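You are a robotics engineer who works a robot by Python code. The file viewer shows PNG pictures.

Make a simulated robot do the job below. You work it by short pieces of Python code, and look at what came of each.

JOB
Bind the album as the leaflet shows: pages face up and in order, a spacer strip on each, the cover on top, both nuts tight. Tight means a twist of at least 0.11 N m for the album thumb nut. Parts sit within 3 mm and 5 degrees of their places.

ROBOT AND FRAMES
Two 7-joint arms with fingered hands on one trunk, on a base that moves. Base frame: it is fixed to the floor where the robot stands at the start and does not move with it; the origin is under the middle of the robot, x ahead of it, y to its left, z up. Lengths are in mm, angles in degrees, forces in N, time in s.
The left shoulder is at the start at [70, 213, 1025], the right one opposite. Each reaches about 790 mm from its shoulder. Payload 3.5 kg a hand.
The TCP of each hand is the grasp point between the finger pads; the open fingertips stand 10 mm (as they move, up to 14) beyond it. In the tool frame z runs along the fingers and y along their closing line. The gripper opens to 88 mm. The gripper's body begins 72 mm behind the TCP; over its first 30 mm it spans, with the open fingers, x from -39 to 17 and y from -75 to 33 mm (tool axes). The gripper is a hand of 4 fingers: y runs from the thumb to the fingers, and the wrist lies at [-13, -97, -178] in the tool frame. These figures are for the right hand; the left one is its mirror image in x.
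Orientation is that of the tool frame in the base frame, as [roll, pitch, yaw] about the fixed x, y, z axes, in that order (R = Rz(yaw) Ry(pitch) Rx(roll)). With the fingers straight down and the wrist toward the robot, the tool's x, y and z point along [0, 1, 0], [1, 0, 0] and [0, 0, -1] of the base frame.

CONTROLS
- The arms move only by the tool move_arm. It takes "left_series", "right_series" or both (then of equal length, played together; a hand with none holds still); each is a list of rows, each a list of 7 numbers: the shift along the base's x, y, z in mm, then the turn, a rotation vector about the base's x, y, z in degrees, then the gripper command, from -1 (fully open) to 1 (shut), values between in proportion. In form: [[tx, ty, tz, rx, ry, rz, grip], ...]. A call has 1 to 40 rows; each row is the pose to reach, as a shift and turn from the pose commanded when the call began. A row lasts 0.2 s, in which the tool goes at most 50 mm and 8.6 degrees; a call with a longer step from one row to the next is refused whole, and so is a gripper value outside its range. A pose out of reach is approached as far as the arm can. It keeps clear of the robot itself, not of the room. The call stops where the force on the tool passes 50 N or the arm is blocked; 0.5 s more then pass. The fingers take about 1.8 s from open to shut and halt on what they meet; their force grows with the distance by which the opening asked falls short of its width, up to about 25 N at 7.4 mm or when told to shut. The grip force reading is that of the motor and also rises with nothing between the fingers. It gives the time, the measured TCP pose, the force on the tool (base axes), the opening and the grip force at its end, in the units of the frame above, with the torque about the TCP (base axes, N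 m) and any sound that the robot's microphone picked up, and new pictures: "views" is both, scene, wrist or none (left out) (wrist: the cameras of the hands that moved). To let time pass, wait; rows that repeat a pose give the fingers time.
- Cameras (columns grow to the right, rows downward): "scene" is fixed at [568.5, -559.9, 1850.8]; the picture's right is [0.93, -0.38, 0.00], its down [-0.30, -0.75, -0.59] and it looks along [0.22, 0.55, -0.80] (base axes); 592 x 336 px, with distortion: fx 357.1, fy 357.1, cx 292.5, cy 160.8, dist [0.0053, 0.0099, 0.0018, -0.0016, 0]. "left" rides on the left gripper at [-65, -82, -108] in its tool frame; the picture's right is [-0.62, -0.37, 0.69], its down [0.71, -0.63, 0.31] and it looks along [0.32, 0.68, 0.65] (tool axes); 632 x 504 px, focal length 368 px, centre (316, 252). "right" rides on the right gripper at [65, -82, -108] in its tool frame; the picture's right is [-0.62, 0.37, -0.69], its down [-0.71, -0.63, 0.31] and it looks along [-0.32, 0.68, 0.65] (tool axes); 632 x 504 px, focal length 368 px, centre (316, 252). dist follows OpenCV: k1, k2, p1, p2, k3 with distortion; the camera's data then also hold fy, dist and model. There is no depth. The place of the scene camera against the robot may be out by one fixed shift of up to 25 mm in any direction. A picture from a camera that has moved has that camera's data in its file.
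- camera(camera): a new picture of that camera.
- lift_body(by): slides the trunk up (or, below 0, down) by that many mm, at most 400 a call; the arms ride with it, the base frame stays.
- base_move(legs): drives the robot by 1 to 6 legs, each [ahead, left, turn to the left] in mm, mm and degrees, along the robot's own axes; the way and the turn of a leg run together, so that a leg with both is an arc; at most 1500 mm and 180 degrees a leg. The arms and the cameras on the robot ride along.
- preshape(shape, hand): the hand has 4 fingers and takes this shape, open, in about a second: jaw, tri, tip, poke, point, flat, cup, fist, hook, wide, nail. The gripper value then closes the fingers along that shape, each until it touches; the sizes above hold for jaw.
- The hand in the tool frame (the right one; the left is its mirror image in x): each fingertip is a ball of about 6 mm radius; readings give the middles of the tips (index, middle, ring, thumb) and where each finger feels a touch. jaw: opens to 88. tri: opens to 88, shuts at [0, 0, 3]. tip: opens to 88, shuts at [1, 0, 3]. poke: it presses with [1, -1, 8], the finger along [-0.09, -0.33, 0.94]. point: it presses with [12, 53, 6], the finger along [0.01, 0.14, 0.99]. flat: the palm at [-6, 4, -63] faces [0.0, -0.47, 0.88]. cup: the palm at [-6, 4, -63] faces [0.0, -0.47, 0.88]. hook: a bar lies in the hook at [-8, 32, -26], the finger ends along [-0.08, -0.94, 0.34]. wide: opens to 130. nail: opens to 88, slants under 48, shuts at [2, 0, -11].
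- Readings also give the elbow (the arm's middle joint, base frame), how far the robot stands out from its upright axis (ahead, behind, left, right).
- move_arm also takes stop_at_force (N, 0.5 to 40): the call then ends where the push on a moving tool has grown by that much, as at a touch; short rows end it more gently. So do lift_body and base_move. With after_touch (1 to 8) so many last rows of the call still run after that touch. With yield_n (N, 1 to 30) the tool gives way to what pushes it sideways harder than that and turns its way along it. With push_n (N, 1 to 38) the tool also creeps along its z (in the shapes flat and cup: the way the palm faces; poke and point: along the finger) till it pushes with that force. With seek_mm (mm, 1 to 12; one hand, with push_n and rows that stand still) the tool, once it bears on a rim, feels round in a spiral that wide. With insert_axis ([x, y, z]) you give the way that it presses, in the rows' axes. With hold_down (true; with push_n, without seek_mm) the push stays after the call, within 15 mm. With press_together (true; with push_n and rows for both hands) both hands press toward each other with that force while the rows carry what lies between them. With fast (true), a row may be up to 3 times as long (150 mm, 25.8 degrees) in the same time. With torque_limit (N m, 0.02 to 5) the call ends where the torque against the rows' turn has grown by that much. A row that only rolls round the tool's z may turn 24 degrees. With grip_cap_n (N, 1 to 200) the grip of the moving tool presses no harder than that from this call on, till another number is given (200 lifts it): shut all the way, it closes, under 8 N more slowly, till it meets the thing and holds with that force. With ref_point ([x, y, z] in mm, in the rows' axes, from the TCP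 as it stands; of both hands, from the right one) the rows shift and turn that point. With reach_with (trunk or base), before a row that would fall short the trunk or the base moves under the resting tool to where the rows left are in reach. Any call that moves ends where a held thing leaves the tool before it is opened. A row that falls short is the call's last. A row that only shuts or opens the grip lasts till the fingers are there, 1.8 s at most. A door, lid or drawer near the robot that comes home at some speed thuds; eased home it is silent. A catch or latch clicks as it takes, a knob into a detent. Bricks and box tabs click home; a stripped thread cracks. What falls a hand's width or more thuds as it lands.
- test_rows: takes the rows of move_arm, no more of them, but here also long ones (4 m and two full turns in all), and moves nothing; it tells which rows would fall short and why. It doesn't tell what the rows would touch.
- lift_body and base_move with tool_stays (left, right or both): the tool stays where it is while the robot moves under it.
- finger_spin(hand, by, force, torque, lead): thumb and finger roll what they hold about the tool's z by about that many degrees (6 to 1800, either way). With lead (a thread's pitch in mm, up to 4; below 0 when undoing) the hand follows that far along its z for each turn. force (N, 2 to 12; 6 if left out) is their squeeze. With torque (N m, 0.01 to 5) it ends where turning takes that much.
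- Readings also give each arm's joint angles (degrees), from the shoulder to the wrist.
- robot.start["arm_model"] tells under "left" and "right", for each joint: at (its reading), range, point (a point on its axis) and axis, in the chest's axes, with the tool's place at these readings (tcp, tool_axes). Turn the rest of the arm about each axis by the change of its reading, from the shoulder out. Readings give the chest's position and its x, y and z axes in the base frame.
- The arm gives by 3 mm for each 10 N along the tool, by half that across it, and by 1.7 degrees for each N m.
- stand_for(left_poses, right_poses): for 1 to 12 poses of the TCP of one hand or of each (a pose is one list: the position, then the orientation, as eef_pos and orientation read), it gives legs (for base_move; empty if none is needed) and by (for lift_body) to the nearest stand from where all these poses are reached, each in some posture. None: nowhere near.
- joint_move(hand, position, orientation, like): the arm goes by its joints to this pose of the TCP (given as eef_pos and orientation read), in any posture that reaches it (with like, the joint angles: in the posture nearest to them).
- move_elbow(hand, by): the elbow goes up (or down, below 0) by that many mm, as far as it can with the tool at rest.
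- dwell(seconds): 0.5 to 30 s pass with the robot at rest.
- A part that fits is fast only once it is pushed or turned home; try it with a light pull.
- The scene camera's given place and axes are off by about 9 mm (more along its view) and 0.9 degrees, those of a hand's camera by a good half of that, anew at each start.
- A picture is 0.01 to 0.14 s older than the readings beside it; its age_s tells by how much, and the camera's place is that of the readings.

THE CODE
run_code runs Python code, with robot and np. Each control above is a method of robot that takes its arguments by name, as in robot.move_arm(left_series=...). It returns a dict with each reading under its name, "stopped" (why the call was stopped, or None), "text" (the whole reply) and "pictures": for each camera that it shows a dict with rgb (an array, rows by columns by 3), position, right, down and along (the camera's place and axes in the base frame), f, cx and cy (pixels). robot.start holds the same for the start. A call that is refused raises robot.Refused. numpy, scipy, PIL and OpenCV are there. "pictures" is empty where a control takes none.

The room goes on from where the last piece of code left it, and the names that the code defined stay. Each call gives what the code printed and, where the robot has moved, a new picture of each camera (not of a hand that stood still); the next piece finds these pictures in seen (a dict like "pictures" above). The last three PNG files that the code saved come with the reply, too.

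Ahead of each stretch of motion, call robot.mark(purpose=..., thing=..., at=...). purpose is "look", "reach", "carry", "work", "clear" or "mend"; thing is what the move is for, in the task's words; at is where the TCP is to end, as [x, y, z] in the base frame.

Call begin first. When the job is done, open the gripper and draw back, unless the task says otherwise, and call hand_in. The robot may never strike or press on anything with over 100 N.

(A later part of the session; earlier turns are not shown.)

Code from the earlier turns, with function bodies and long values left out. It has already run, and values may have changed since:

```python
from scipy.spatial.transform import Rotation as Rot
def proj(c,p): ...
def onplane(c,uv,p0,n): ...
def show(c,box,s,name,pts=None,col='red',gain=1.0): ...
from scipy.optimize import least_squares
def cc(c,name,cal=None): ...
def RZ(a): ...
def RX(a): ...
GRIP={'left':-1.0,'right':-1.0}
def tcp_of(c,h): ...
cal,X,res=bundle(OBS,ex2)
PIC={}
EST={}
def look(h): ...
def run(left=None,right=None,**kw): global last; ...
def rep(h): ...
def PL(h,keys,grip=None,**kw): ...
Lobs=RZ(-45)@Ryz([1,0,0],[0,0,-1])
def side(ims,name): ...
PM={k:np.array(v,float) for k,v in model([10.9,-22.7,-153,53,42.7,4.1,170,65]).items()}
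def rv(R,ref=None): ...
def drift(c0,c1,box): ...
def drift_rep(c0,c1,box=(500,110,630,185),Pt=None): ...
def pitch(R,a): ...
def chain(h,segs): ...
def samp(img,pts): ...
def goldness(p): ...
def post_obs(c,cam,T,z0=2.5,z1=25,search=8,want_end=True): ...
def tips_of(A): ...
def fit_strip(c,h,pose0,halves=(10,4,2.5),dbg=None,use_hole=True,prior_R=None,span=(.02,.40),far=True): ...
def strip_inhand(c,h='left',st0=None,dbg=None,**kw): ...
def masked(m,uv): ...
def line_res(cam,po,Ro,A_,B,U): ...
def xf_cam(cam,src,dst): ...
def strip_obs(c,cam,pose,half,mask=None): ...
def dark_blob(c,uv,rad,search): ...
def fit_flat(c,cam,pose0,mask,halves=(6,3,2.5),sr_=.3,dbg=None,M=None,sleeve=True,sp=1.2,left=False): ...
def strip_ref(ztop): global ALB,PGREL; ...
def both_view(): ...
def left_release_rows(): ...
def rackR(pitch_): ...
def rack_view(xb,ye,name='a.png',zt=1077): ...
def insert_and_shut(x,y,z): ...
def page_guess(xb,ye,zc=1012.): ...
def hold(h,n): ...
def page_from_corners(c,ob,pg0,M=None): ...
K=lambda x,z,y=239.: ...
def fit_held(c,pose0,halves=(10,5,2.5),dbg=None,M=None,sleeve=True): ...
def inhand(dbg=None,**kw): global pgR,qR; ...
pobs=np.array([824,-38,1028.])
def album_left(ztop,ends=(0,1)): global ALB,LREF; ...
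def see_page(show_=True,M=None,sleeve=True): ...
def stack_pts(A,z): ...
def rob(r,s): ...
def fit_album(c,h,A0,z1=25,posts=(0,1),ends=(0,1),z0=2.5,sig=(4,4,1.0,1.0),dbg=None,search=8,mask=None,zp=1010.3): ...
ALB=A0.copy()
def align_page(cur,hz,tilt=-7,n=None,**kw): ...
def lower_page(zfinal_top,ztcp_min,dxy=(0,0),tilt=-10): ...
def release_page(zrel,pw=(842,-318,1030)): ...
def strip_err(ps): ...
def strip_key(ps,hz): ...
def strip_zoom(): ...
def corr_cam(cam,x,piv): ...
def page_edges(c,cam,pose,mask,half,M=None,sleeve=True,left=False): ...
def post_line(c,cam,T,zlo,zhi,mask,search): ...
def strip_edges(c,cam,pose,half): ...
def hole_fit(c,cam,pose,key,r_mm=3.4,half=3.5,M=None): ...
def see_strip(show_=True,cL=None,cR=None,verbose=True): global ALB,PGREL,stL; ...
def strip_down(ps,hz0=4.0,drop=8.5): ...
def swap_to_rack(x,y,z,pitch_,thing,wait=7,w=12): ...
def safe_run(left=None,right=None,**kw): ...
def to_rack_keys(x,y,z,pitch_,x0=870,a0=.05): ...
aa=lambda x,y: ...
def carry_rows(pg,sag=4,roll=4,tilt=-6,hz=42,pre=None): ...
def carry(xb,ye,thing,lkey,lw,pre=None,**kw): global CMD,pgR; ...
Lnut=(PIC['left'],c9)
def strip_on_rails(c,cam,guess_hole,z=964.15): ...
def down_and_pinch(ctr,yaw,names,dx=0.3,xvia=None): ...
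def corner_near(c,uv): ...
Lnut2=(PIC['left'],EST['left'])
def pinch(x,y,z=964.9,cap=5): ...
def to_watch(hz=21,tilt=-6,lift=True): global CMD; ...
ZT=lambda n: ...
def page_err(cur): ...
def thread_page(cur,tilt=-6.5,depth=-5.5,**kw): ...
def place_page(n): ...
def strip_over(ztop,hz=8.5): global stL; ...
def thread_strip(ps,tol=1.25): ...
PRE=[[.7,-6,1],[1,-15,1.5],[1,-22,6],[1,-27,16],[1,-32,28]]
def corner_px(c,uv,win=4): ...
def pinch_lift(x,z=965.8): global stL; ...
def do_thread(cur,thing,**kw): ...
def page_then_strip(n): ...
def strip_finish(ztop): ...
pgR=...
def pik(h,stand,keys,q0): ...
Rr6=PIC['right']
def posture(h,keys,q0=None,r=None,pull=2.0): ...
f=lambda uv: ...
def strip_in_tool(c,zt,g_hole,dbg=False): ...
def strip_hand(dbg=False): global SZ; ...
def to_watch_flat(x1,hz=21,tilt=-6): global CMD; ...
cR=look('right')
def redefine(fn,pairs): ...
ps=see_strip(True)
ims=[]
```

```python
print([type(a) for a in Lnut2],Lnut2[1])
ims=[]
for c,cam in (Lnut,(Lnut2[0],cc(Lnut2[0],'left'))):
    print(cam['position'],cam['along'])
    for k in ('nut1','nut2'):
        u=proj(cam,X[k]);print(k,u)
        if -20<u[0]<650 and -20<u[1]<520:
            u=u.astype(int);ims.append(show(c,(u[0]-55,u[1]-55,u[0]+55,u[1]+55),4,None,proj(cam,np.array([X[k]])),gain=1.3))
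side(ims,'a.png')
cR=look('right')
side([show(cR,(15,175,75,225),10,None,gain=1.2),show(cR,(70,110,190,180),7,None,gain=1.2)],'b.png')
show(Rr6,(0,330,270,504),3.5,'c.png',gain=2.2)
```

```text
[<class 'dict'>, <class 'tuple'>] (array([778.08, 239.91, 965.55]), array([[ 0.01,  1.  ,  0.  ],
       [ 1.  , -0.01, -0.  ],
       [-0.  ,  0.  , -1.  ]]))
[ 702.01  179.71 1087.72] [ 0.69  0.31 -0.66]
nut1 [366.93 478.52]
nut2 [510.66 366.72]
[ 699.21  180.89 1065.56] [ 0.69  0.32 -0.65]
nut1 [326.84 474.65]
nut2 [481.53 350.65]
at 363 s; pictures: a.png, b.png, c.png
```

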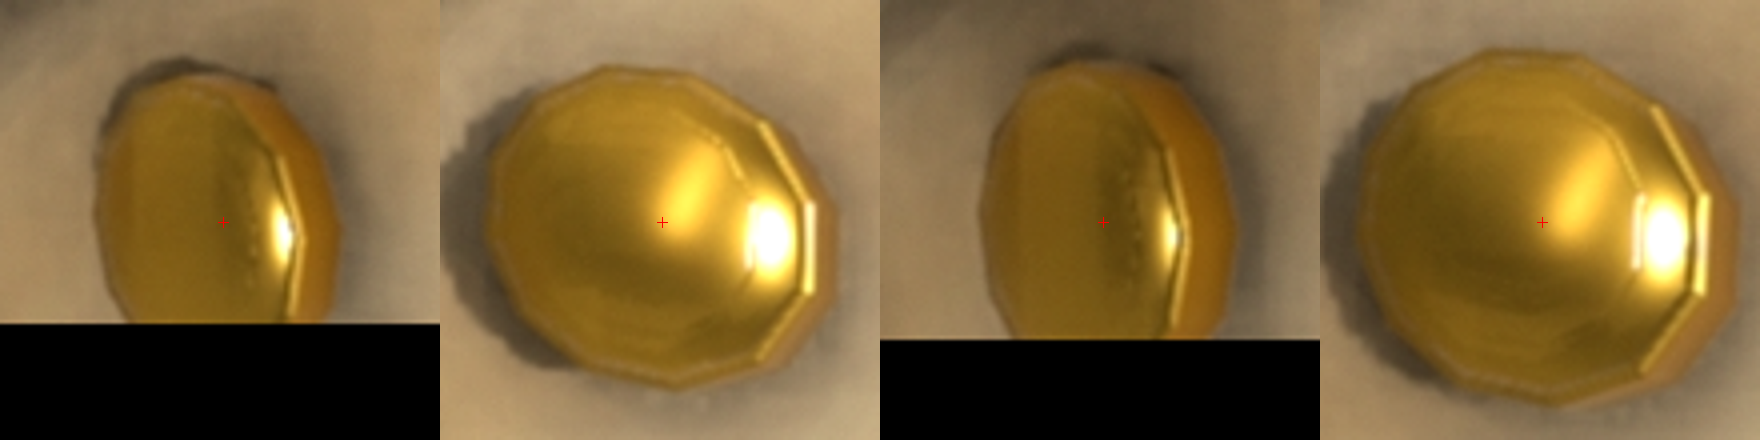

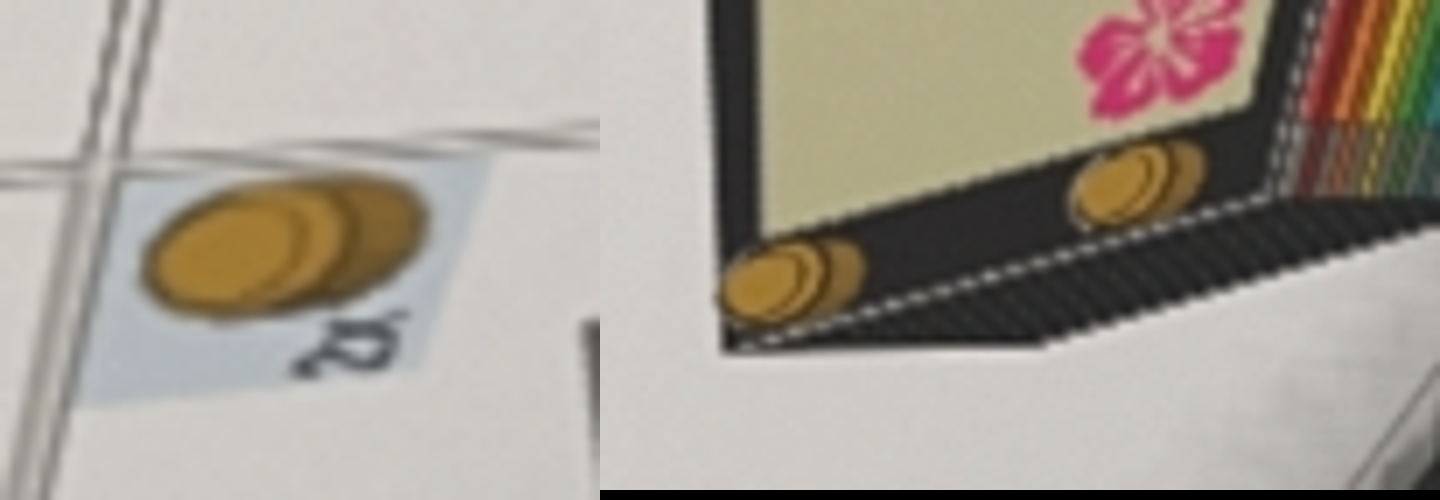

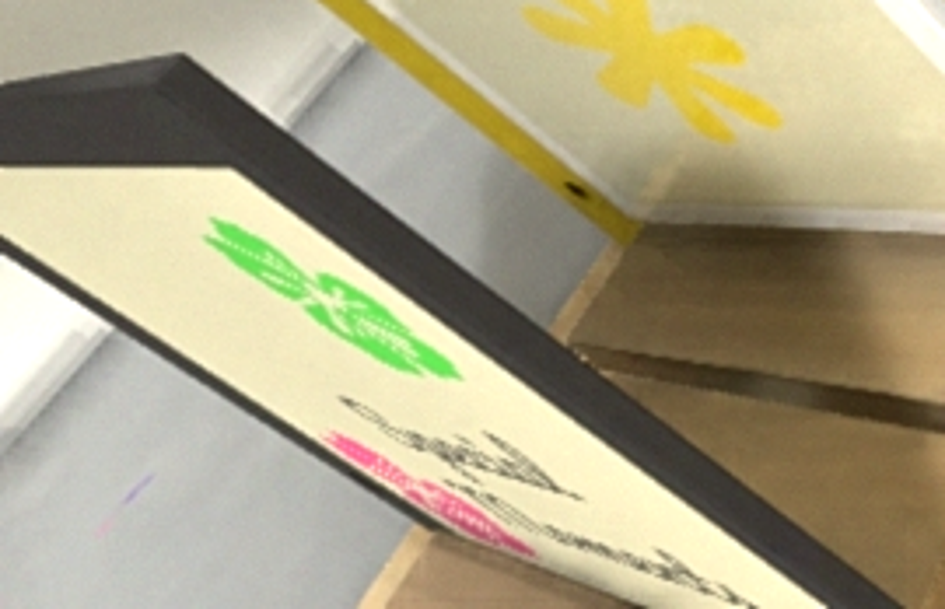

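```python
r=strip_finish(ZT(8)-9)
assert not r['stopped']
r=swap_to_rack(754,361,1021,7.5,'cover',w=14)
Rr9=PIC['right'];Lr9=look('left')
c=Rr9;cam=cc(c,'right')
pts=[[755.5-dx,385+dy,z] for dx,dy in ((0,0),(3,0)) for z in np.arange(1077,945,-13)]
show(c,(20,190,420,470),2.6,'a.png',proj(cam,np.array(pts)),gain=2.2)
```

```text
left t=364.7 est [ 811.8  -136.23  998.02] innov [ 0.78  0.35 -0.77] stopped=None F[-0.8, -1.6, -0.1] T[-0.04, -0.01, -0.04] w=16.0 f=5.5
   touch [[1.1, 10.1, -6.0], None, None, [2.0, -12.4, -5.7]]
   q [109.0, -20.2, 48.0, 64.6, 0.4, -42.7, -53.1]
left t=371.9 est [ 789.97  345.16 1214.3 ] innov [-0.05  0.33 -1.4 ] stopped=None F[0.3, -0.2, -0.2] T[0.02, 0.0, -0.03] w=25.0 f=0.0
   q [160.4, 53.4, 49.0, 117.9, 63.6, -15.1, -38.7]
right t=371.9 est [ 753.51  360.77 1022.14] innov [-0.99 -0.46  2.27] stopped=None F[0.1, -0.6, -0.2] T[0.0, -0.01, -0.04] w=14.6 f=0.0
   q [73.0, -9.5, 55.5, 90.8, -48.1, 58.2, -27.6]
at 372 s; pictures: scene, right, left, a.png
```

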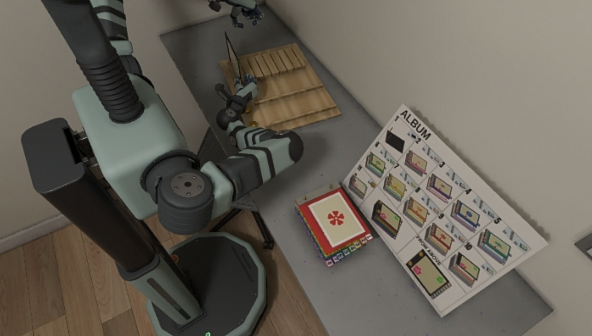

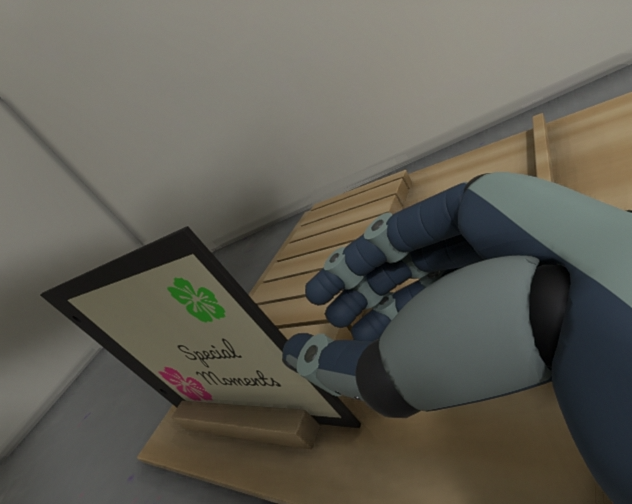

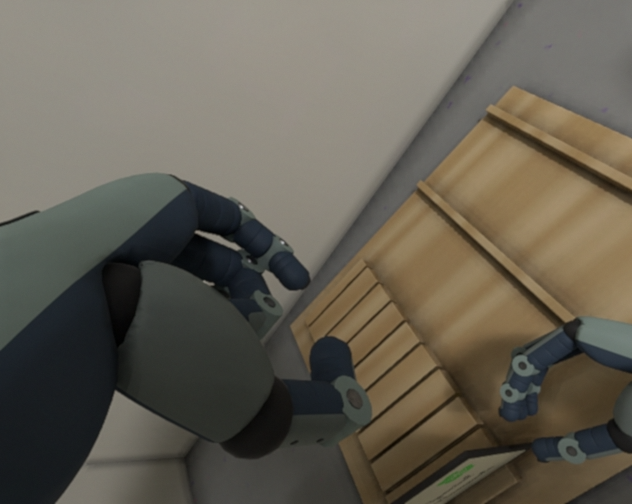

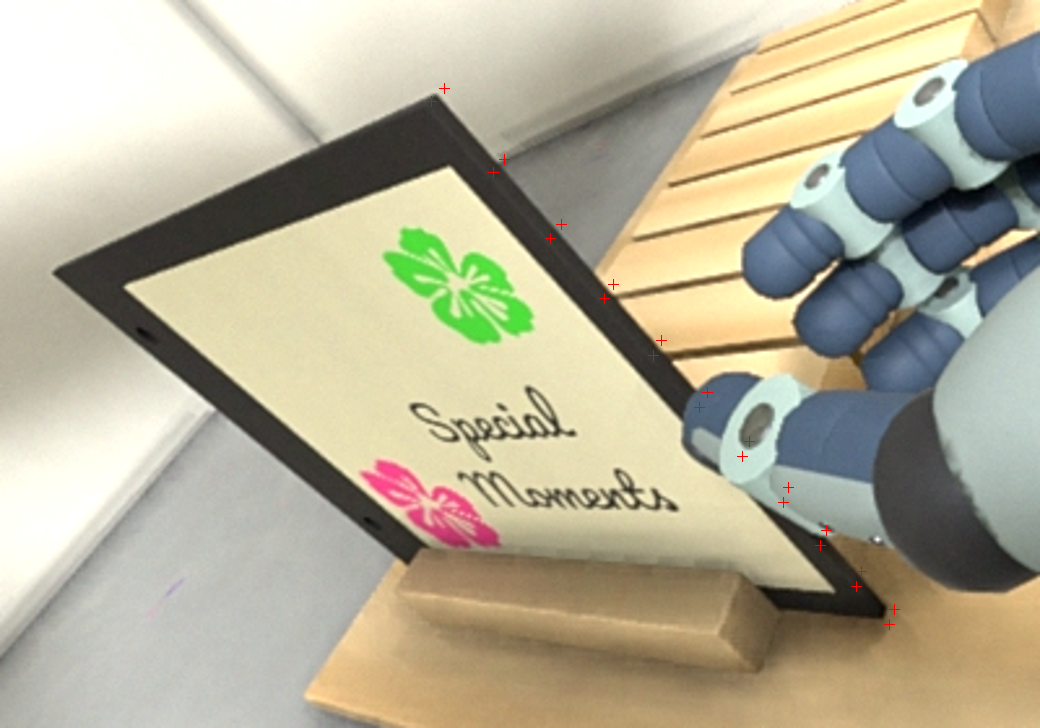

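```python
c=Rr9;cam=cc(c,'right');zz=lambda x,y:np.array([20+x/2.6,190+y/2.6])
p,R=tcp_of(c,'right');print(p,EST['right'][0]);EST['right']=(p,EST['right'][1])
pg0=page_guess(754.2,385)
pg=page_from_corners(c,{'TL':zz(57,274),'TR':zz(428,105),'BR':zz(880,617),'H2':zz(146,333),'H1':zz(373,523)},pg0)
po,Ro=p+R@pg[0],R@pg[1];print('cover',po,rv(Ro,R@pg0[1]),po+Ro@[9,-159.1,0])
for uv in [zz(124,287),zz(450,167),zz(836,592)]: print(Ro.T@(onplane(cam,uv,po,Ro[:,2])-po))
r=insert_and_shut(753.2,397,1021)
```

```text
[ 753.28  360.99 1022.83] [ 753.51  360.77 1022.14]
corner res 1.6
cover [ 756.49  547.4  1011.3 ] [-0.31  0.02 -0.07] [ 754.09  388.32 1020.33]
[ 54.84 -15.33   0.  ]
[  55.07 -152.73   -0.  ]
[ -56.89 -153.65    0.  ]
right t=373.9 est [ 753.43  397.27 1020.45] innov [ 0.94  1.1  -2.2 ] stopped=None F[0.0, -0.7, 0.0] T[0.01, 0.02, -0.02] w=14.6 f=0.2
   q [69.6, -14.3, 59.7, 81.0, -39.7, 54.9, -23.3]
right t=375.2 est [ 753.55  397.36 1020.29] innov [ 1.15  0.84 -1.6 ] stopped=None F[1.8, -0.1, -0.6] T[0.0, -0.1, -0.01] w=0.0 f=24.7
   touch [[4.3, 1.7, 2.7], [-9.7, 0.6, 3.1], [-23.3, 0.9, 0.9], [-0.5, -0.5, 2.9]]
[[4.1, 4.6, 3.7], [-8.9, 5.8, 3.6], [-23.4, 5.5, 0.8], [-0.2, -5.2, 2.0]]
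at 375 s; pictures: scene, right
```

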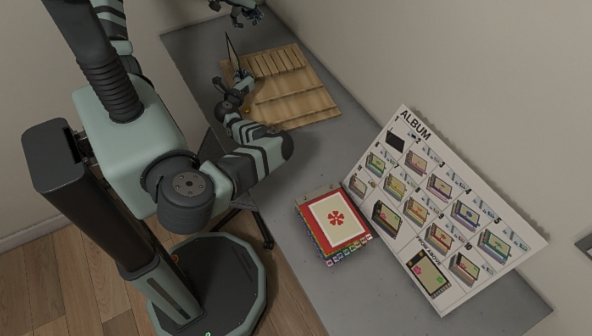

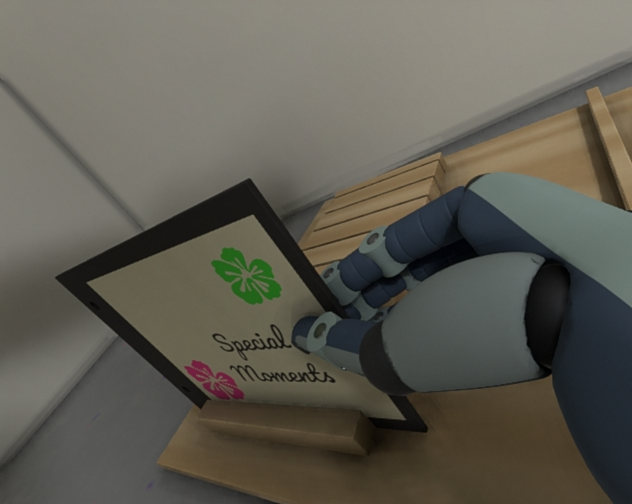

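```python
c=look('right');cam=cc(c,'right');p,R=tcp_of(c,'right')
CM=dict(PM);CM.update(sTL=np.array([55.,-15.3,.2]),sBL=np.array([-55.5,-15.3,.2]),sTR=np.array([55.,-153.,.2]),sBR=np.array([-55.5,-153.,.2]))
show(c,(40,160,440,450),2.6,'a.png',gain=2.2)
# nuts
ob=[]
c1,k1=Lnut;c2_,k2=Lnut2[0],cc(Lnut2[0],'left')
A1=lambda x,y:np.array([455+(x-440)/4,311+y/4]);A2=lambda x,y:np.array([426+(x-1320)/4,295+y/4])
B1=lambda x,y:np.array([311+x/4,423+y/4]);B2=lambda x,y:np.array([271+(x-880)/4,419+y/4])
top2=[(k1,A1(*u),i) for u,i in [((604,66),-2),((690,70),-1),((764,123),0),((810,203),1),((810,293),2),((760,358),3),((678,388),4)]]+[(k2,A2(*u),i) for u,i in [((1490,48),-2),((1580,55),-1),((1655,105),0),((1702,195),1),((1700,293),2),((1645,372),3),((1560,405),4)]]
bot2=[(k1,A1(837,213),1),(k2,A2(1739,210),1)]
top1=[(k1,B1(*u),i) for u,i in [((272,148),0),((300,238),1),((290,322),2)]]+[(k2,B2(*u),i) for u,i in [((1165,148),0),((1187,243),1),((1172,325),2)]]
bot1=[(k1,B1(342,228),1),(k2,B2(1238,232),1)]
def V(x,y,r,ph,i,z): a=np.radians(ph-30*i);return np.array([x+r*np.cos(a),y+r*np.sin(a),z])
for zb in (948.35,951,954):
    def f(v):
        r=[]
        for (T,B,o) in ((top2,bot2,0),(top1,bot1,3)):
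            r+=[proj(k,V(v[o],v[o+1],v[6],v[o+2],i,v[7]))-uv for k,uv,i in T]+[proj(k,V(v[o],v[o+1],v[6],v[o+2],i,zb))-uv for k,uv,i in B]
        return np.ravel(r)
    s_=least_squares(f,[736,205,-100,738,276,-80,12,957.]);print(zb,s_.x,np.sqrt(np.mean(s_.fun**2)))
```

```text
948.35 [737.7  206.58 -90.87 738.93 278.96 -89.64  12.61 955.41] 0.7848883924633073
951 [736.97 206.07 -90.88 738.17 277.01 -89.64  12.36 957.75] 0.9295999429599935
954 [736.14 205.49 -90.89 737.32 274.81 -89.65  12.09 960.38] 1.1562599840721812
at 375 s; pictures: a.png
```

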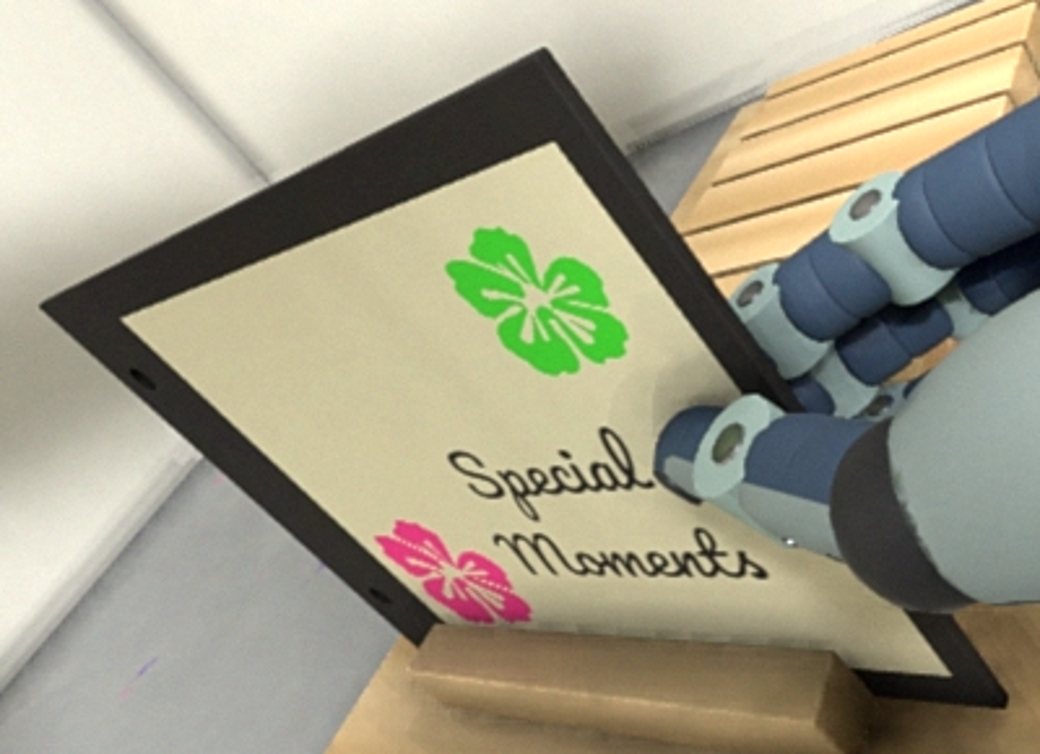

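```python
zz=lambda x,y:np.array([40+x/2.6,160+y/2.6])
pg0=page_guess(754.5,386)
obs={'TL':zz(41,306),'TR':zz(532,58),'BR':zz(1000,708),'H2':zz(143,378),'H1':zz(380,595)}
def f(x):
    po=pg0[0]+x[:3];Ro=Rot.from_rotvec(np.radians(x[3:])).as_matrix()@pg0[1]
    return np.r_[np.ravel([proj(cam,p+R@(po+Ro@PM[k]))-uv for k,uv in obs.items()])/.7,((Ro.T@(np.array([0,.3,3])-po))[2]+1.5)/.5]
s_=least_squares(f,np.zeros(6));pgC=(pg0[0]+s_.x[:3],Rot.from_rotvec(np.radians(s_.x[3:])).as_matrix()@pg0[1]);print(s_.x,s_.fun)
po,Ro=p+R@pgC[0],R@pgC[1];print(pgC[0],rv(pgC[1],RX(90)),po+Ro@[9,-159.1,0])
for uv in [zz(121,319),zz(555,142),zz(951,676)]: print(Ro.T@(onplane(cam,uv,po,Ro[:,2])-po))
N1=np.array([738.9,278.9,948.35]);N2=np.array([737.7,206.6,948.35])
T=tips_of(ALB);print(T)
for Rn in (Lobs,RZ(-30)@Lobs):
    posture('left',[(N2+[0,0,60],Rn),(N2+[0,0,9],Rn),(pobs,Lobs),(T[1]+[0,0,20],Rn),(T[1]+[0,0,0],Rn),(N1+[0,0,60],Rn),(N1+[0,0,9],Rn),(T[0]+[0,0,20],Rn),(T[0],Rn)],pull=.5);print()
```

```text
[ 2.43  3.06 -0.12 -0.45  0.    1.3 ] [-0.89 -0.43 -0.45  0.18  0.51  0.64  0.71  0.16 -0.17 -0.05  1.76]
[ 13.76   1.15 147.4 ] [-0.55  1.23 -7.61] [ 754.    387.12 1022.32]
[ 54.93 -16.52   0.  ]
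[  54.89 -154.09   -0.  ]
[ -56.09 -154.18   -0.  ]
[array([ 771.72, -139.22, 1009.81]), array([ 851.42, -132.32, 1009.81])]
[ 738.  207. 1008.] e 0 q [121.  55.  53. 137.  36.   9. -71.] elbow [ 539.  496. 1316.] wrist [ 678.  284. 1186.]
[738. 207. 957.] e 0 q [110.  55.  52. 134.  30.  15. -79.] elbow [ 553.  497. 1283.] wrist [ 678.  284. 1135.]
[ 824.  -38. 1028.] e 0 q [113.   2.  70. 103.  41.   9. -42.] elbow [ 690.  274. 1342.] wrist [ 764.   39. 1206.]
[ 851. -132. 1030.] e 0 q [111. -17.  72.  80.  43.   2. -43.] elbow [ 692.  180. 1325.] wrist [ 792.  -55. 1208.]
[ 851. -132. 1010.] e 0 q [108. -17.  71.  79.  42.   5. -45.] elbow [ 697.  180. 1309.] wrist [ 792.  -55. 1188.]
[ 739.  279. 1008.] e 0 q [122.  70.  54. 131.  42.  -2. -86.] elbow [ 477.  524. 1285.] wrist [ 679.  356. 1186.]
[739. 279. 957.] e 0 q [111.  69.  53. 129.  35.   4. -92.] elbow [ 488.  525. 1264.] wrist [ 679.  356. 1135.]
[ 772. -139. 1030.] e 0 q [114. -16.  77.  97.  48.  11. -30.] elbow [ 686.  178. 1342.] wrist [ 712.  -62. 1208.]
[ 772. -139. 1010.] e 0 q [111. -17.  75.  96.  48.  14. -31.] elbow [ 691.  177. 1327.] wrist [ 712.  -62. 1188.]

[ 738.  207. 1008.] e 0 q [ 120.   53.   52.  125.   33.  -16. -100.] elbow [ 551.  489. 1318.] wrist [ 725.  303. 1186.]
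[738. 207. 957.] e 0 q [ 112.   51.   50.  123.   28.  -11. -106.] elbow [ 567.  487. 1293.] wrist [ 725.  303. 1135.]
[ 824.  -38. 1028.] e 0 q [113.   2.  70. 103.  41.   9. -42.] elbow [ 690.  274. 1343.] wrist [ 764.   39. 1206.]
[ 851. -132. 1030.] e 0 q [109. -15.  68.  72.  30. -19. -73.] elbow [ 698.  192. 1315.] wrist [ 839.  -36. 1208.]
[ 851. -132. 1010.] e 0 q [107. -15.  66.  72.  29. -18. -74.] elbow [ 700.  190. 1303.] wrist [ 839.  -36. 1188.]
[ 739.  279. 1008.] e 0 q [ 127.   61.   44.  120.   36.  -26. -112.] elbow [ 509.  508. 1315.] wrist [ 726.  376. 1186.]
[739. 279. 957.] e 0 q [ 118.   59.   43.  117.   31.  -21. -116.] elbow [ 526.  508. 1293.] wrist [ 726.  376. 1135.]
[ 772. -139. 1030.] e 0 q [112. -11.  73.  92.  33.  -6. -64.] elbow [ 695.  208. 1331.] wrist [ 759.  -42. 1208.]
[ 772. -139. 1010.] e 0 q [108. -11.  72.  92.  33.  -4. -66.] elbow [ 700.  207. 1315.] wrist [ 759.  -42. 1188.]
at 375 s; pictures: none, as the robot has not moved
```

```python
CM=dict(PM);CM.update(sTL=np.array([55.,-16.3,.1]),sBL=np.array([-56.,-16.3,.1]),sTR=np.array([55.,-154.,.1]),sBR=np.array([-56.,-154.,.1]))
robot.mark(purpose='reach',thing='thumb nut',at=[737.7,206.6,978])
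r=robot.preshape(shape='tip',hand='left');GRIP['left']=-1
r=carry(757,387,'cover',[(np.array([745,225,1060.]),Lobs),(N2+[0,0,30],Lobs)],38,pre=PRE)
print(r['left_fingertips'])
d=[];print(*inhand(halves=(16,8,3),M=CM,dbg=d))
side([show(PIC['right'],(40,150,460,480),2,None,np.array(d),gain=1.8),show(PIC['left'],(270,250,430,410),4.1,None,gain=1.3)],'a.png')
```

```text
left t=382.7 est [737.18 206.82 978.22] innov [-1.04  0.44 -0.26] stopped=None F[0.5, 0.4, 1.1] T[-0.01, -0.02, 0.0] w=38.0 f=0.0
   q [119.6, 53.8, 46.5, 135.7, 29.3, 12.5, -74.9]
right t=382.7 est [ 833.39 -282.32 1067.53] innov [ 1.58  0.14 -0.48] stopped=None F[0.7, 0.8, -0.6] T[-0.02, -0.04, -0.02] w=0.0 f=25.2
   touch [[4.2, 2.4, 2.7], [-9.8, -0.2, 3.5], [-22.7, -2.8, -0.7], [-0.1, -1.7, 2.0]]
   q [159.8, 65.0, -12.0, 90.0, 30.2, -71.6, 26.5]
[[0.2, 24.4, 2.9], [7.0, -2.6, -40.0], [21.0, -5.0, -45.6], [0.0, -26.2, 3.2]]
[ -5.98   6.4  141.51] [-3.49  5.91  0.58] (0.86, 15, 53)
at 383 s; pictures: scene, right, left, a.png
```

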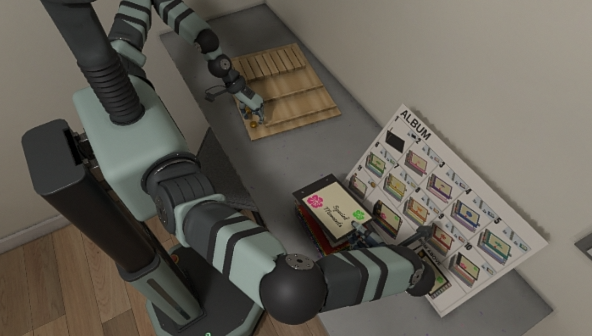

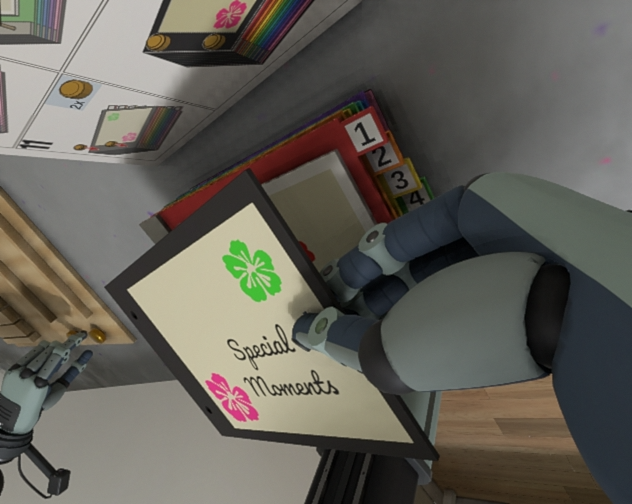

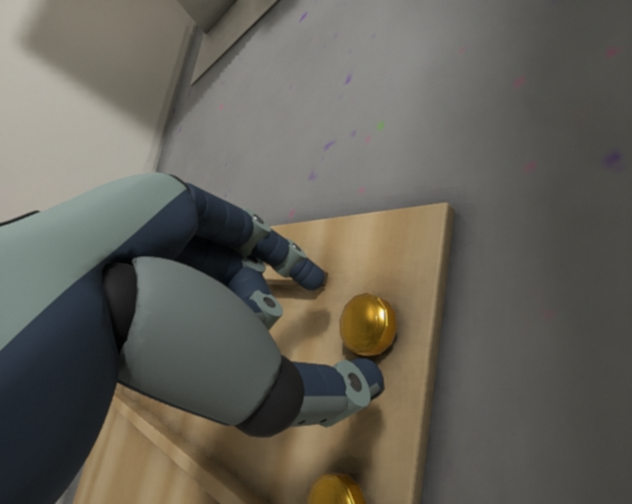

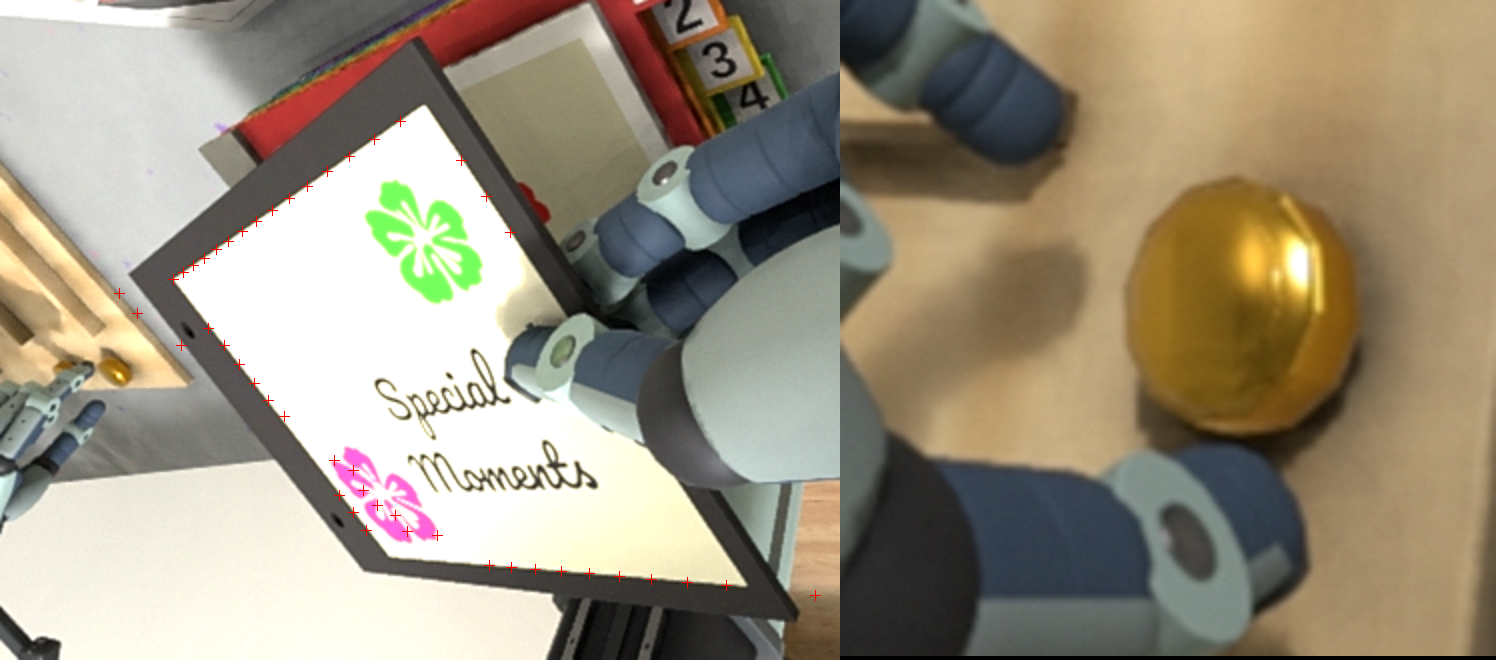

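```python
c=PIC['right'];cam=cc(c,'right');p,R=tcp_of(c,'right');zz=lambda x,y:np.array([40+x/2,150+y/2])
obs={'TL':zz(130,273),'TR':zz(412,44),'BL':zz(365,570),'BR':zz(794,618),'H2':zz(188,330),'H1':zz(338,520)}
pgR=page_from_corners(c,obs,pgR);print(pgR[0],rv(pgR[1],RX(90)))
po,Ro=p+R@pgR[0],R@pgR[1]
for uv in [zz(174,279),zz(425,104),zz(389,557),zz(747,586)]: print(Ro.T@(onplane(cam,uv,po,Ro[:,2])-po))
print('TCP in cover',pgR[1].T@(np.array([0,0,3])-pgR[0]))
d=[];print(*inhand(halves=(4,2.5,2),M=CM,dbg=d))
po,Ro=p+R@pgR[0],R@pgR[1]
show(c,(80,150,460,480),2.8,'a.png',np.vstack([d,proj(cam,np.array([po+Ro@v for v in CM.values()]))]),gain=1.6)
show(cR,(60,310,130,380),10,'b.png') if 0 else show(c,(55,310,125,380),10,'b.png',gain=1.3)
```

```text
corner res 1.0
[ -6.62   6.   148.05] [-2.46 11.82  0.23]
[ 55.78 -16.43   0.  ]
[  55.89 -153.46   -0.  ]
[-57.03 -14.65  -0.  ]
[ -56.94 -153.      0.  ]
TCP in cover [   5.3  -145.22    0.99]
[ -6.22   5.63 147.25] [-2.74 11.99  0.42] (0.42, 0, 106)
at 383 s; pictures: a.png, b.png
```

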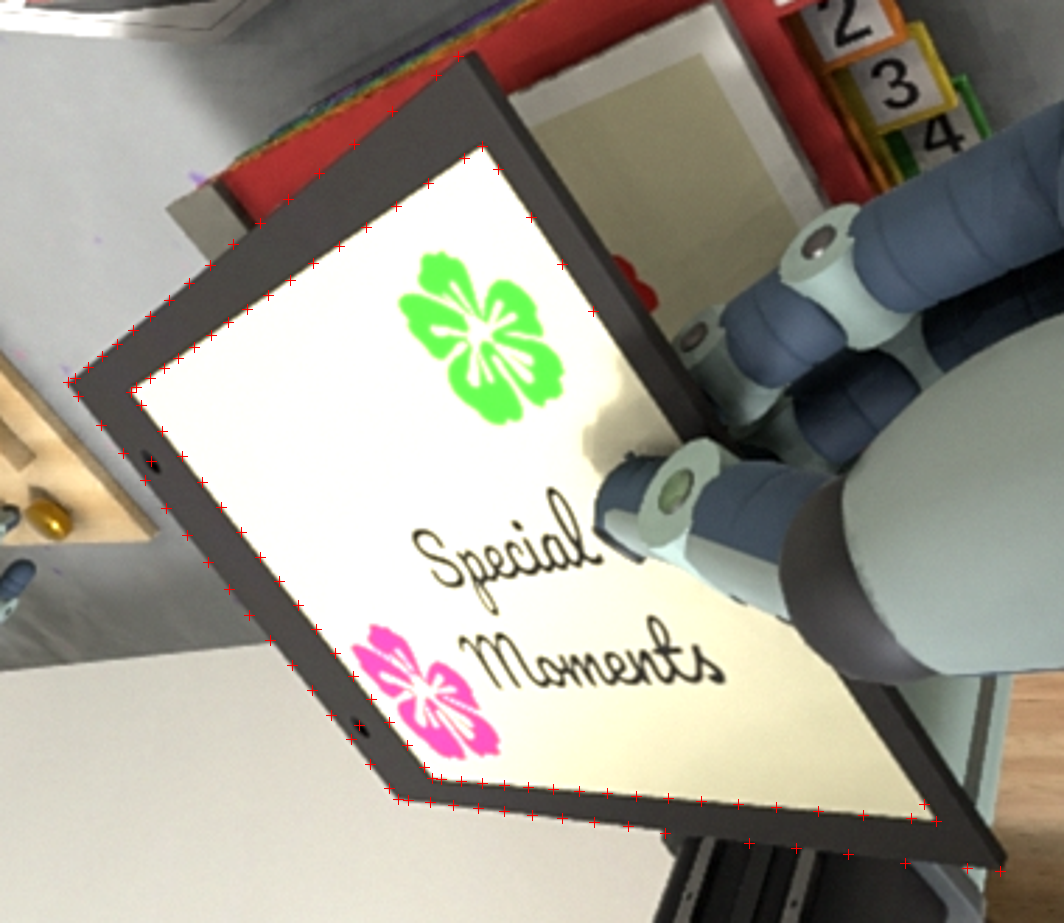

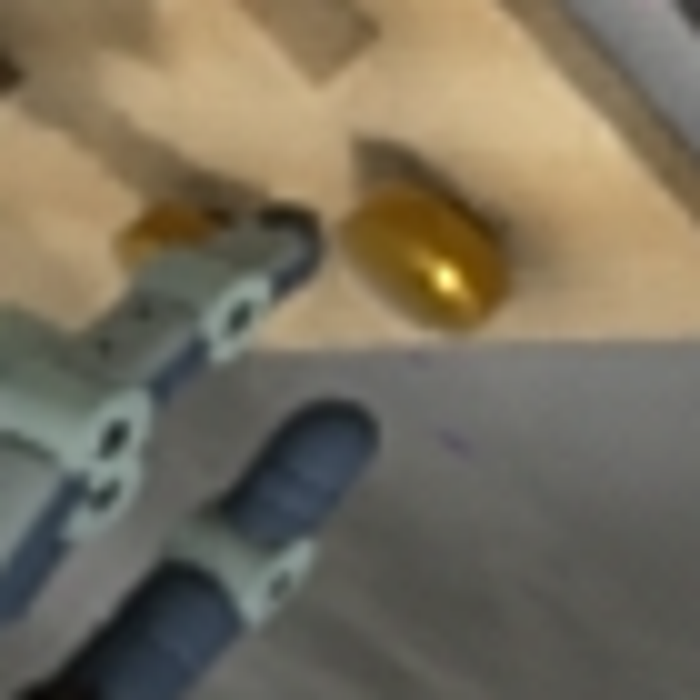

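```python
CM.update(sTL=np.array([55.7,-15.7,.1]),sBL=np.array([-56.3,-15.7,.1]),sTR=np.array([55.7,-153.4,.1]),sBR=np.array([-56.3,-153.4,.1]))
from scipy.spatial import ConvexHull
def nut_pts(r=12.5,h=7.2,ph=15.,dome=3.0):
    a=np.radians(ph+30*np.arange(12));ring=lambda rr,z:np.c_[rr*np.cos(a),rr*np.sin(a),np.full(12,z)]
    return np.vstack([ring(r,0),ring(r,h),ring(.72*r,h+dome*.6),ring(.35*r,h+dome*.92),[[0,0,h+dome]]])
def hull2(cam,po,Ro,P):
    u=proj(cam,po+P@Ro.T);return u[ConvexHull(u).vertices]
def hull_dist(H,U):
    E=np.roll(H,-1,0)-H;n=np.c_[E[:,1],-E[:,0]];n/=np.linalg.norm(n,axis=1)[:,None]
    return ((U[:,None,:]-H[None])*n[None]).sum(-1).max(1)
def nut_outline(c,H,half,mask=None,n=60):
    img=c['rgb'].astype(float);m=H.mean(0);out=[]
    for a in np.linspace(0,2*np.pi,n,endpoint=False):
        d=np.array([np.cos(a),np.sin(a)]);rs=np.arange(3,80,.25);k=np.argmax(hull_dist(H,m+rs[:,None]*d)>0);r0=rs[k]
        t=np.arange(-half-2,half+2.01,.25);P=samp(img,m+(r0+t)[:,None]*d);s=(P[:,0]-P[:,2])/(P[:,0]+12)
        g=s[:-8]-s[8:];i=np.argmax(g);u=m+(r0+t[i+4])*d
        o=P[min(i+12,len(P)-1)]
        if g[i]>.1 and 0<i<len(g)-1 and not(o[2]>o[0]*1.12) and not(mask is not None and masked(mask,u)): out.append(u)
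    return np.array(out)
def nut_on_plane(c,cam,g,yaw,free=False):
    x=np.array([g[0],g[1],12.5,7.2,15.,3.]);x0=x.copy();Ro=RZ(yaw)
    for half in (6,3,2):
        U=nut_outline(c,hull2(cam,np.r_[x[:2],g[2]],Ro,nut_pts(*x[2:])),half)
        s_=least_squares(lambda v:np.r_[rob(hull_dist(hull2(cam,np.r_[v[:2],g[2]],Ro,nut_pts(*v[2:])),U),1)/.4,(v[2:]-x0[2:])/([1,2,10,2] if free else [.05,.05,10,.05])],x);x=s_.x
    print('nut',x,len(U),np.median(np.abs(s_.fun)).round(2));return x,U
c=PIC['left'];p,R=tcp_of(c,'left');print(p,EST['left'][0])
show(c,(420,180,480,240),8,'b.png',proj(cc(c,'left'),X['t1']))
x,U=nut_on_plane(c,cc(c,'left'),N2,-45.6,True)
show(c,(320,275,420,375),8,'a.png',U,gain=1.3)
print(R.T@(np.r_[x[:2],948.35]-p))
```

```text
[736.82 206.8  977.74] [737.18 206.82 978.22]
nut [738.77 205.02  13.36   5.15  14.95   3.  ] 56 0.89
[ 0.18  2.72 29.38]
at 383 s; pictures: b.png, a.png
```

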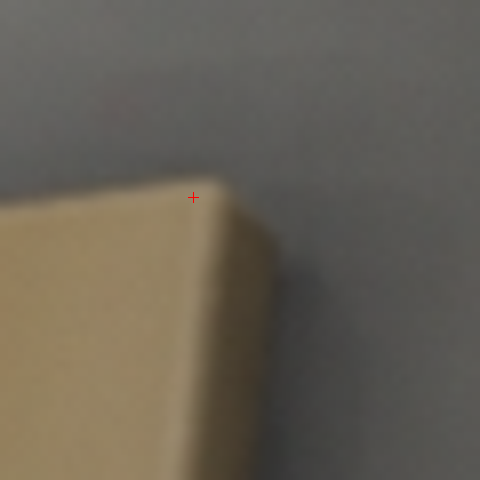

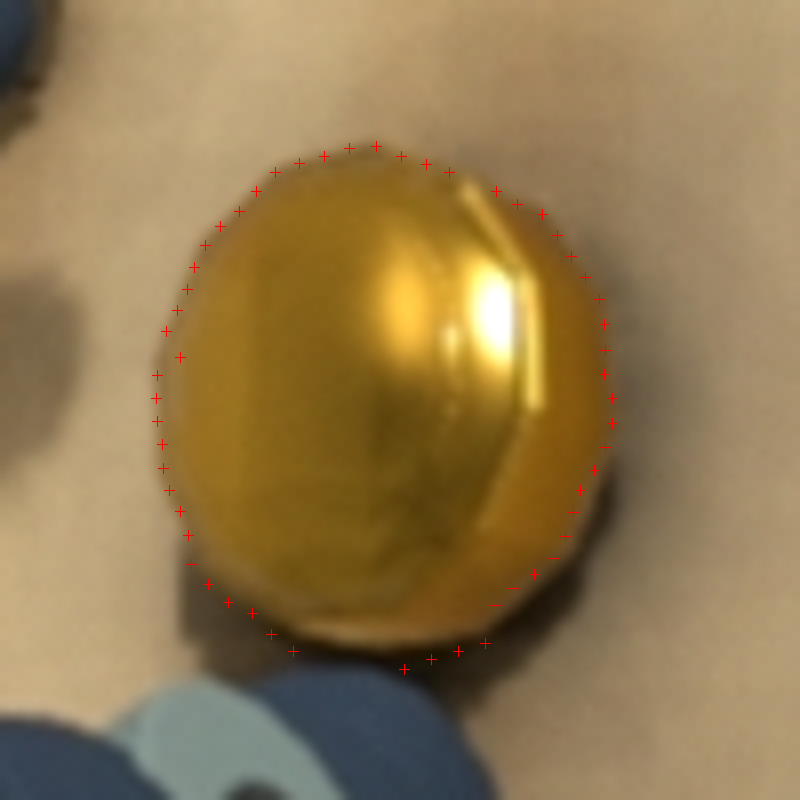

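```python
k3=cc(c,'left');C3=lambda x,y:np.array([320+x/8,275+y/8])
t3=[C3(468,185),C3(530,282),C3(537,405),C3(376,145),C3(272,172),C3(160,365)];b3=[C3(548,214),C3(617,430)]
def near(k,x,y,r,ph,z,uv):
    u=proj(k,np.array([V(x,y,r,ph,i,z) for i in range(12)]));return (u-uv)[np.argmin(np.linalg.norm(u-uv,axis=1))]
for z0 in (948.35,951,954):
    def f(v):
        r=[];zb=v[8];kk=dict(k3);kk['position']=k3['position']+v[9:12];ka=dict(k2);ka['position']=k2['position']+v[12:15]
        for (T_,B_,o) in ((top2,bot2,0),(top1,bot1,3)):
            r+=[proj(ka if k is k2 else k,V(v[o],v[o+1],v[6],v[o+2],i,v[7]))-uv for k,uv,i in T_]+[proj(ka if k is k2 else k,V(v[o],v[o+1],v[6],v[o+2],i,zb))-uv for k,uv,i in B_]
        r+=[near(kk,v[0],v[1],v[6],v[2],v[7],uv) for uv in t3]+[near(kk,v[0],v[1],v[6],v[2],zb,uv) for uv in b3]
        r+=[(proj(kk,X['t1'])-[446.9,202.5])/3]
        return np.r_[np.ravel(r)/.6,v[9:15]/.8]
    s_=least_squares(f,np.r_[737.7,206,-91,738.5,277,-90,12.4,z0+7,z0,np.zeros(6)]);print(s_.x,np.sqrt(np.mean(s_.fun**2)).round(2))
v=s_.x;kk=dict(k3);kk['position']=k3['position']+v[9:12]
show(c,(320,275,420,375),8,'a.png',proj(kk,np.array([V(v[0],v[1],v[6],v[2],i,z) for i in range(12) for z in v[7:9]])),gain=1.3)
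```

```text
[737.28 206.37 -90.77 738.51 278.02 -89.64  12.48 957.2  949.98   0.78   1.23   0.24  -0.06   0.09   0.96] 0.97
[737.28 206.37 -90.77 738.51 278.02 -89.64  12.48 957.2  949.98   0.78   1.23   0.24  -0.06   0.09   0.96] 0.97
[737.28 206.37 -90.77 738.51 278.02 -89.64  12.48 957.2  949.98   0.78   1.23   0.24  -0.06   0.09   0.96] 0.97
at 383 s; pictures: a.png
```

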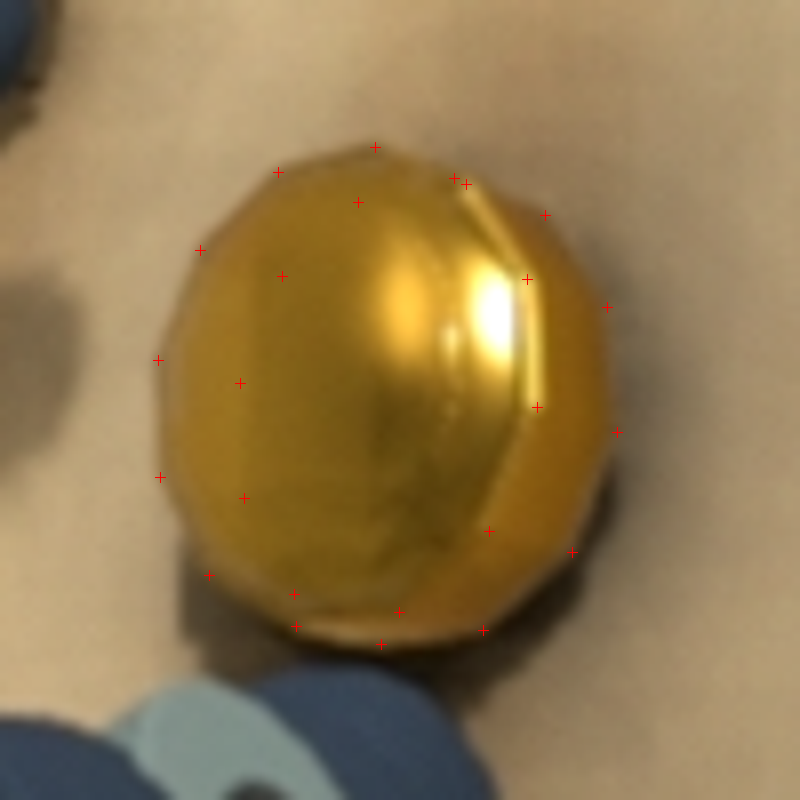

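```python
EST['left']=(p+v[9:12],EST['left'][1]);g=GRIP['left']
r=safe_run(left=PL('left',[(np.array([737.9,205.8,957.8]),Lobs)],n=4),stop_at_force=4)
r=run(left=[[0,0,0,0,0,0,1]]*3,grip_cap_n=8);rep('left');print(r['left_fingertips'])
show(PIC['left'],(270,250,400,380),7,'a.png',gain=1.3)
```

```text
left t=384.2 est [737.89 205.41 958.02] innov [-0.04 -1.57  0.9 ] stopped=None F[0.8, 0.5, 1.7] T[0.01, -0.01, -0.02] w=38.0 f=0.1
   touch [[-2.7, 26.1, 9.4], None, None, None]
   q [115.8, 52.8, 45.4, 134.2, 26.2, 14.6, -78.2]
left t=385.3 est [737.93 205.22 958.12] innov [ 0.37 -1.82  0.95] stopped=None F[0.4, 0.0, 3.8] T[0.01, -0.01, 0.0] w=18.3 f=4.5
   touch [[-2.2, 15.8, 8.4], None, None, [-2.9, -16.4, 6.8]]
[[-0.6, 16.2, 3.7], [7.0, -2.6, -40.0], [21.0, -5.0, -45.6], [0.4, -17.9, 3.9]]
at 385 s; pictures: scene, left, a.png
```

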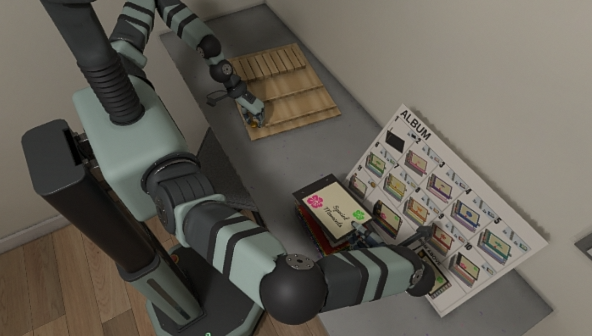

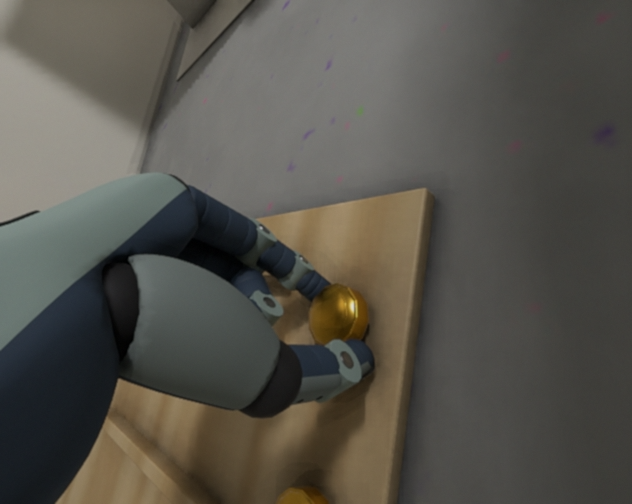

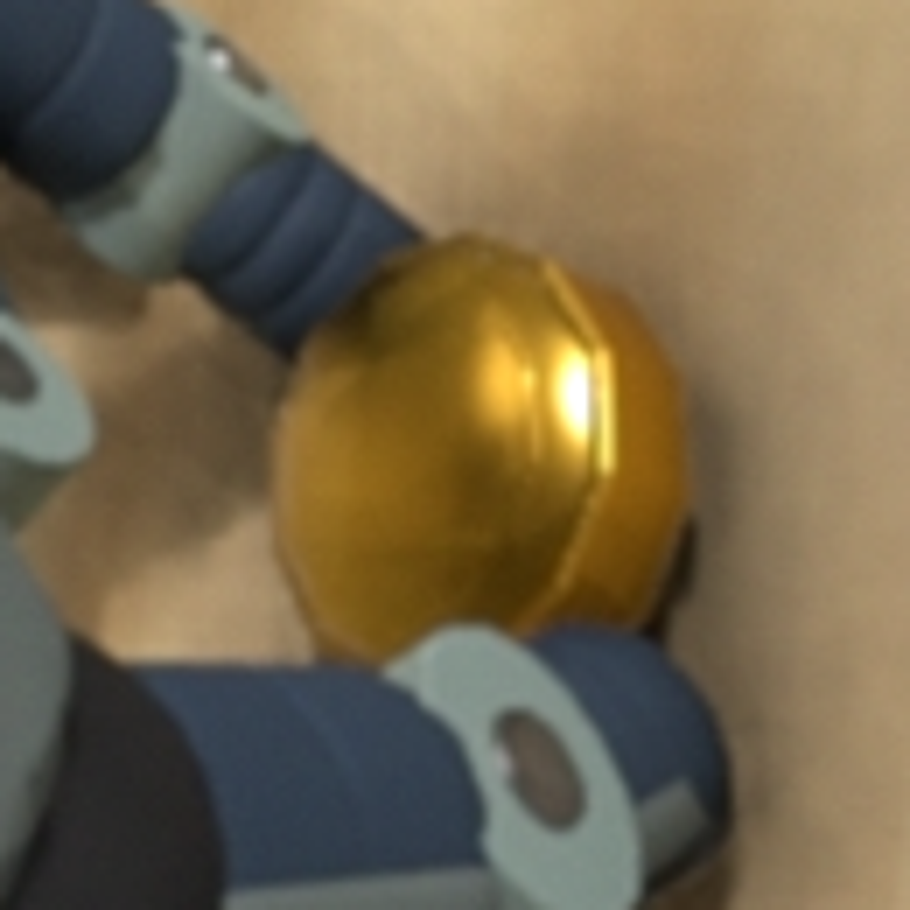

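```python
robot.mark(purpose='carry',thing='thumb nut',at=[738,205,973])
r=run(left=[[0,0,1,0,0,0,1],[0,0,1.5,0,0,0,1],[0,0,6,0,0,0,1],[0,0,15,0,0,0,1]]);rep('left');print(r['left_fingertips'])
show(PIC['left'],(270,250,400,380),7,'a.png',gain=1.3)
```

```text
left t=386.6 est [738.09 205.15 973.07] innov [ 1.69 -0.72 -0.51] stopped=None F[0.1, 0.3, 0.1] T[-0.01, 0.01, 0.0] w=20.2 f=3.5
   touch [[-2.1, 12.4, 2.4], None, None, [-1.4, -12.0, 1.6]]
[[-0.5, 16.2, 3.5], [7.6, -2.8, -45.6], [21.3, -4.6, -51.9], [-0.3, -15.9, 1.9]]
at 387 s; pictures: scene, left, a.png
```

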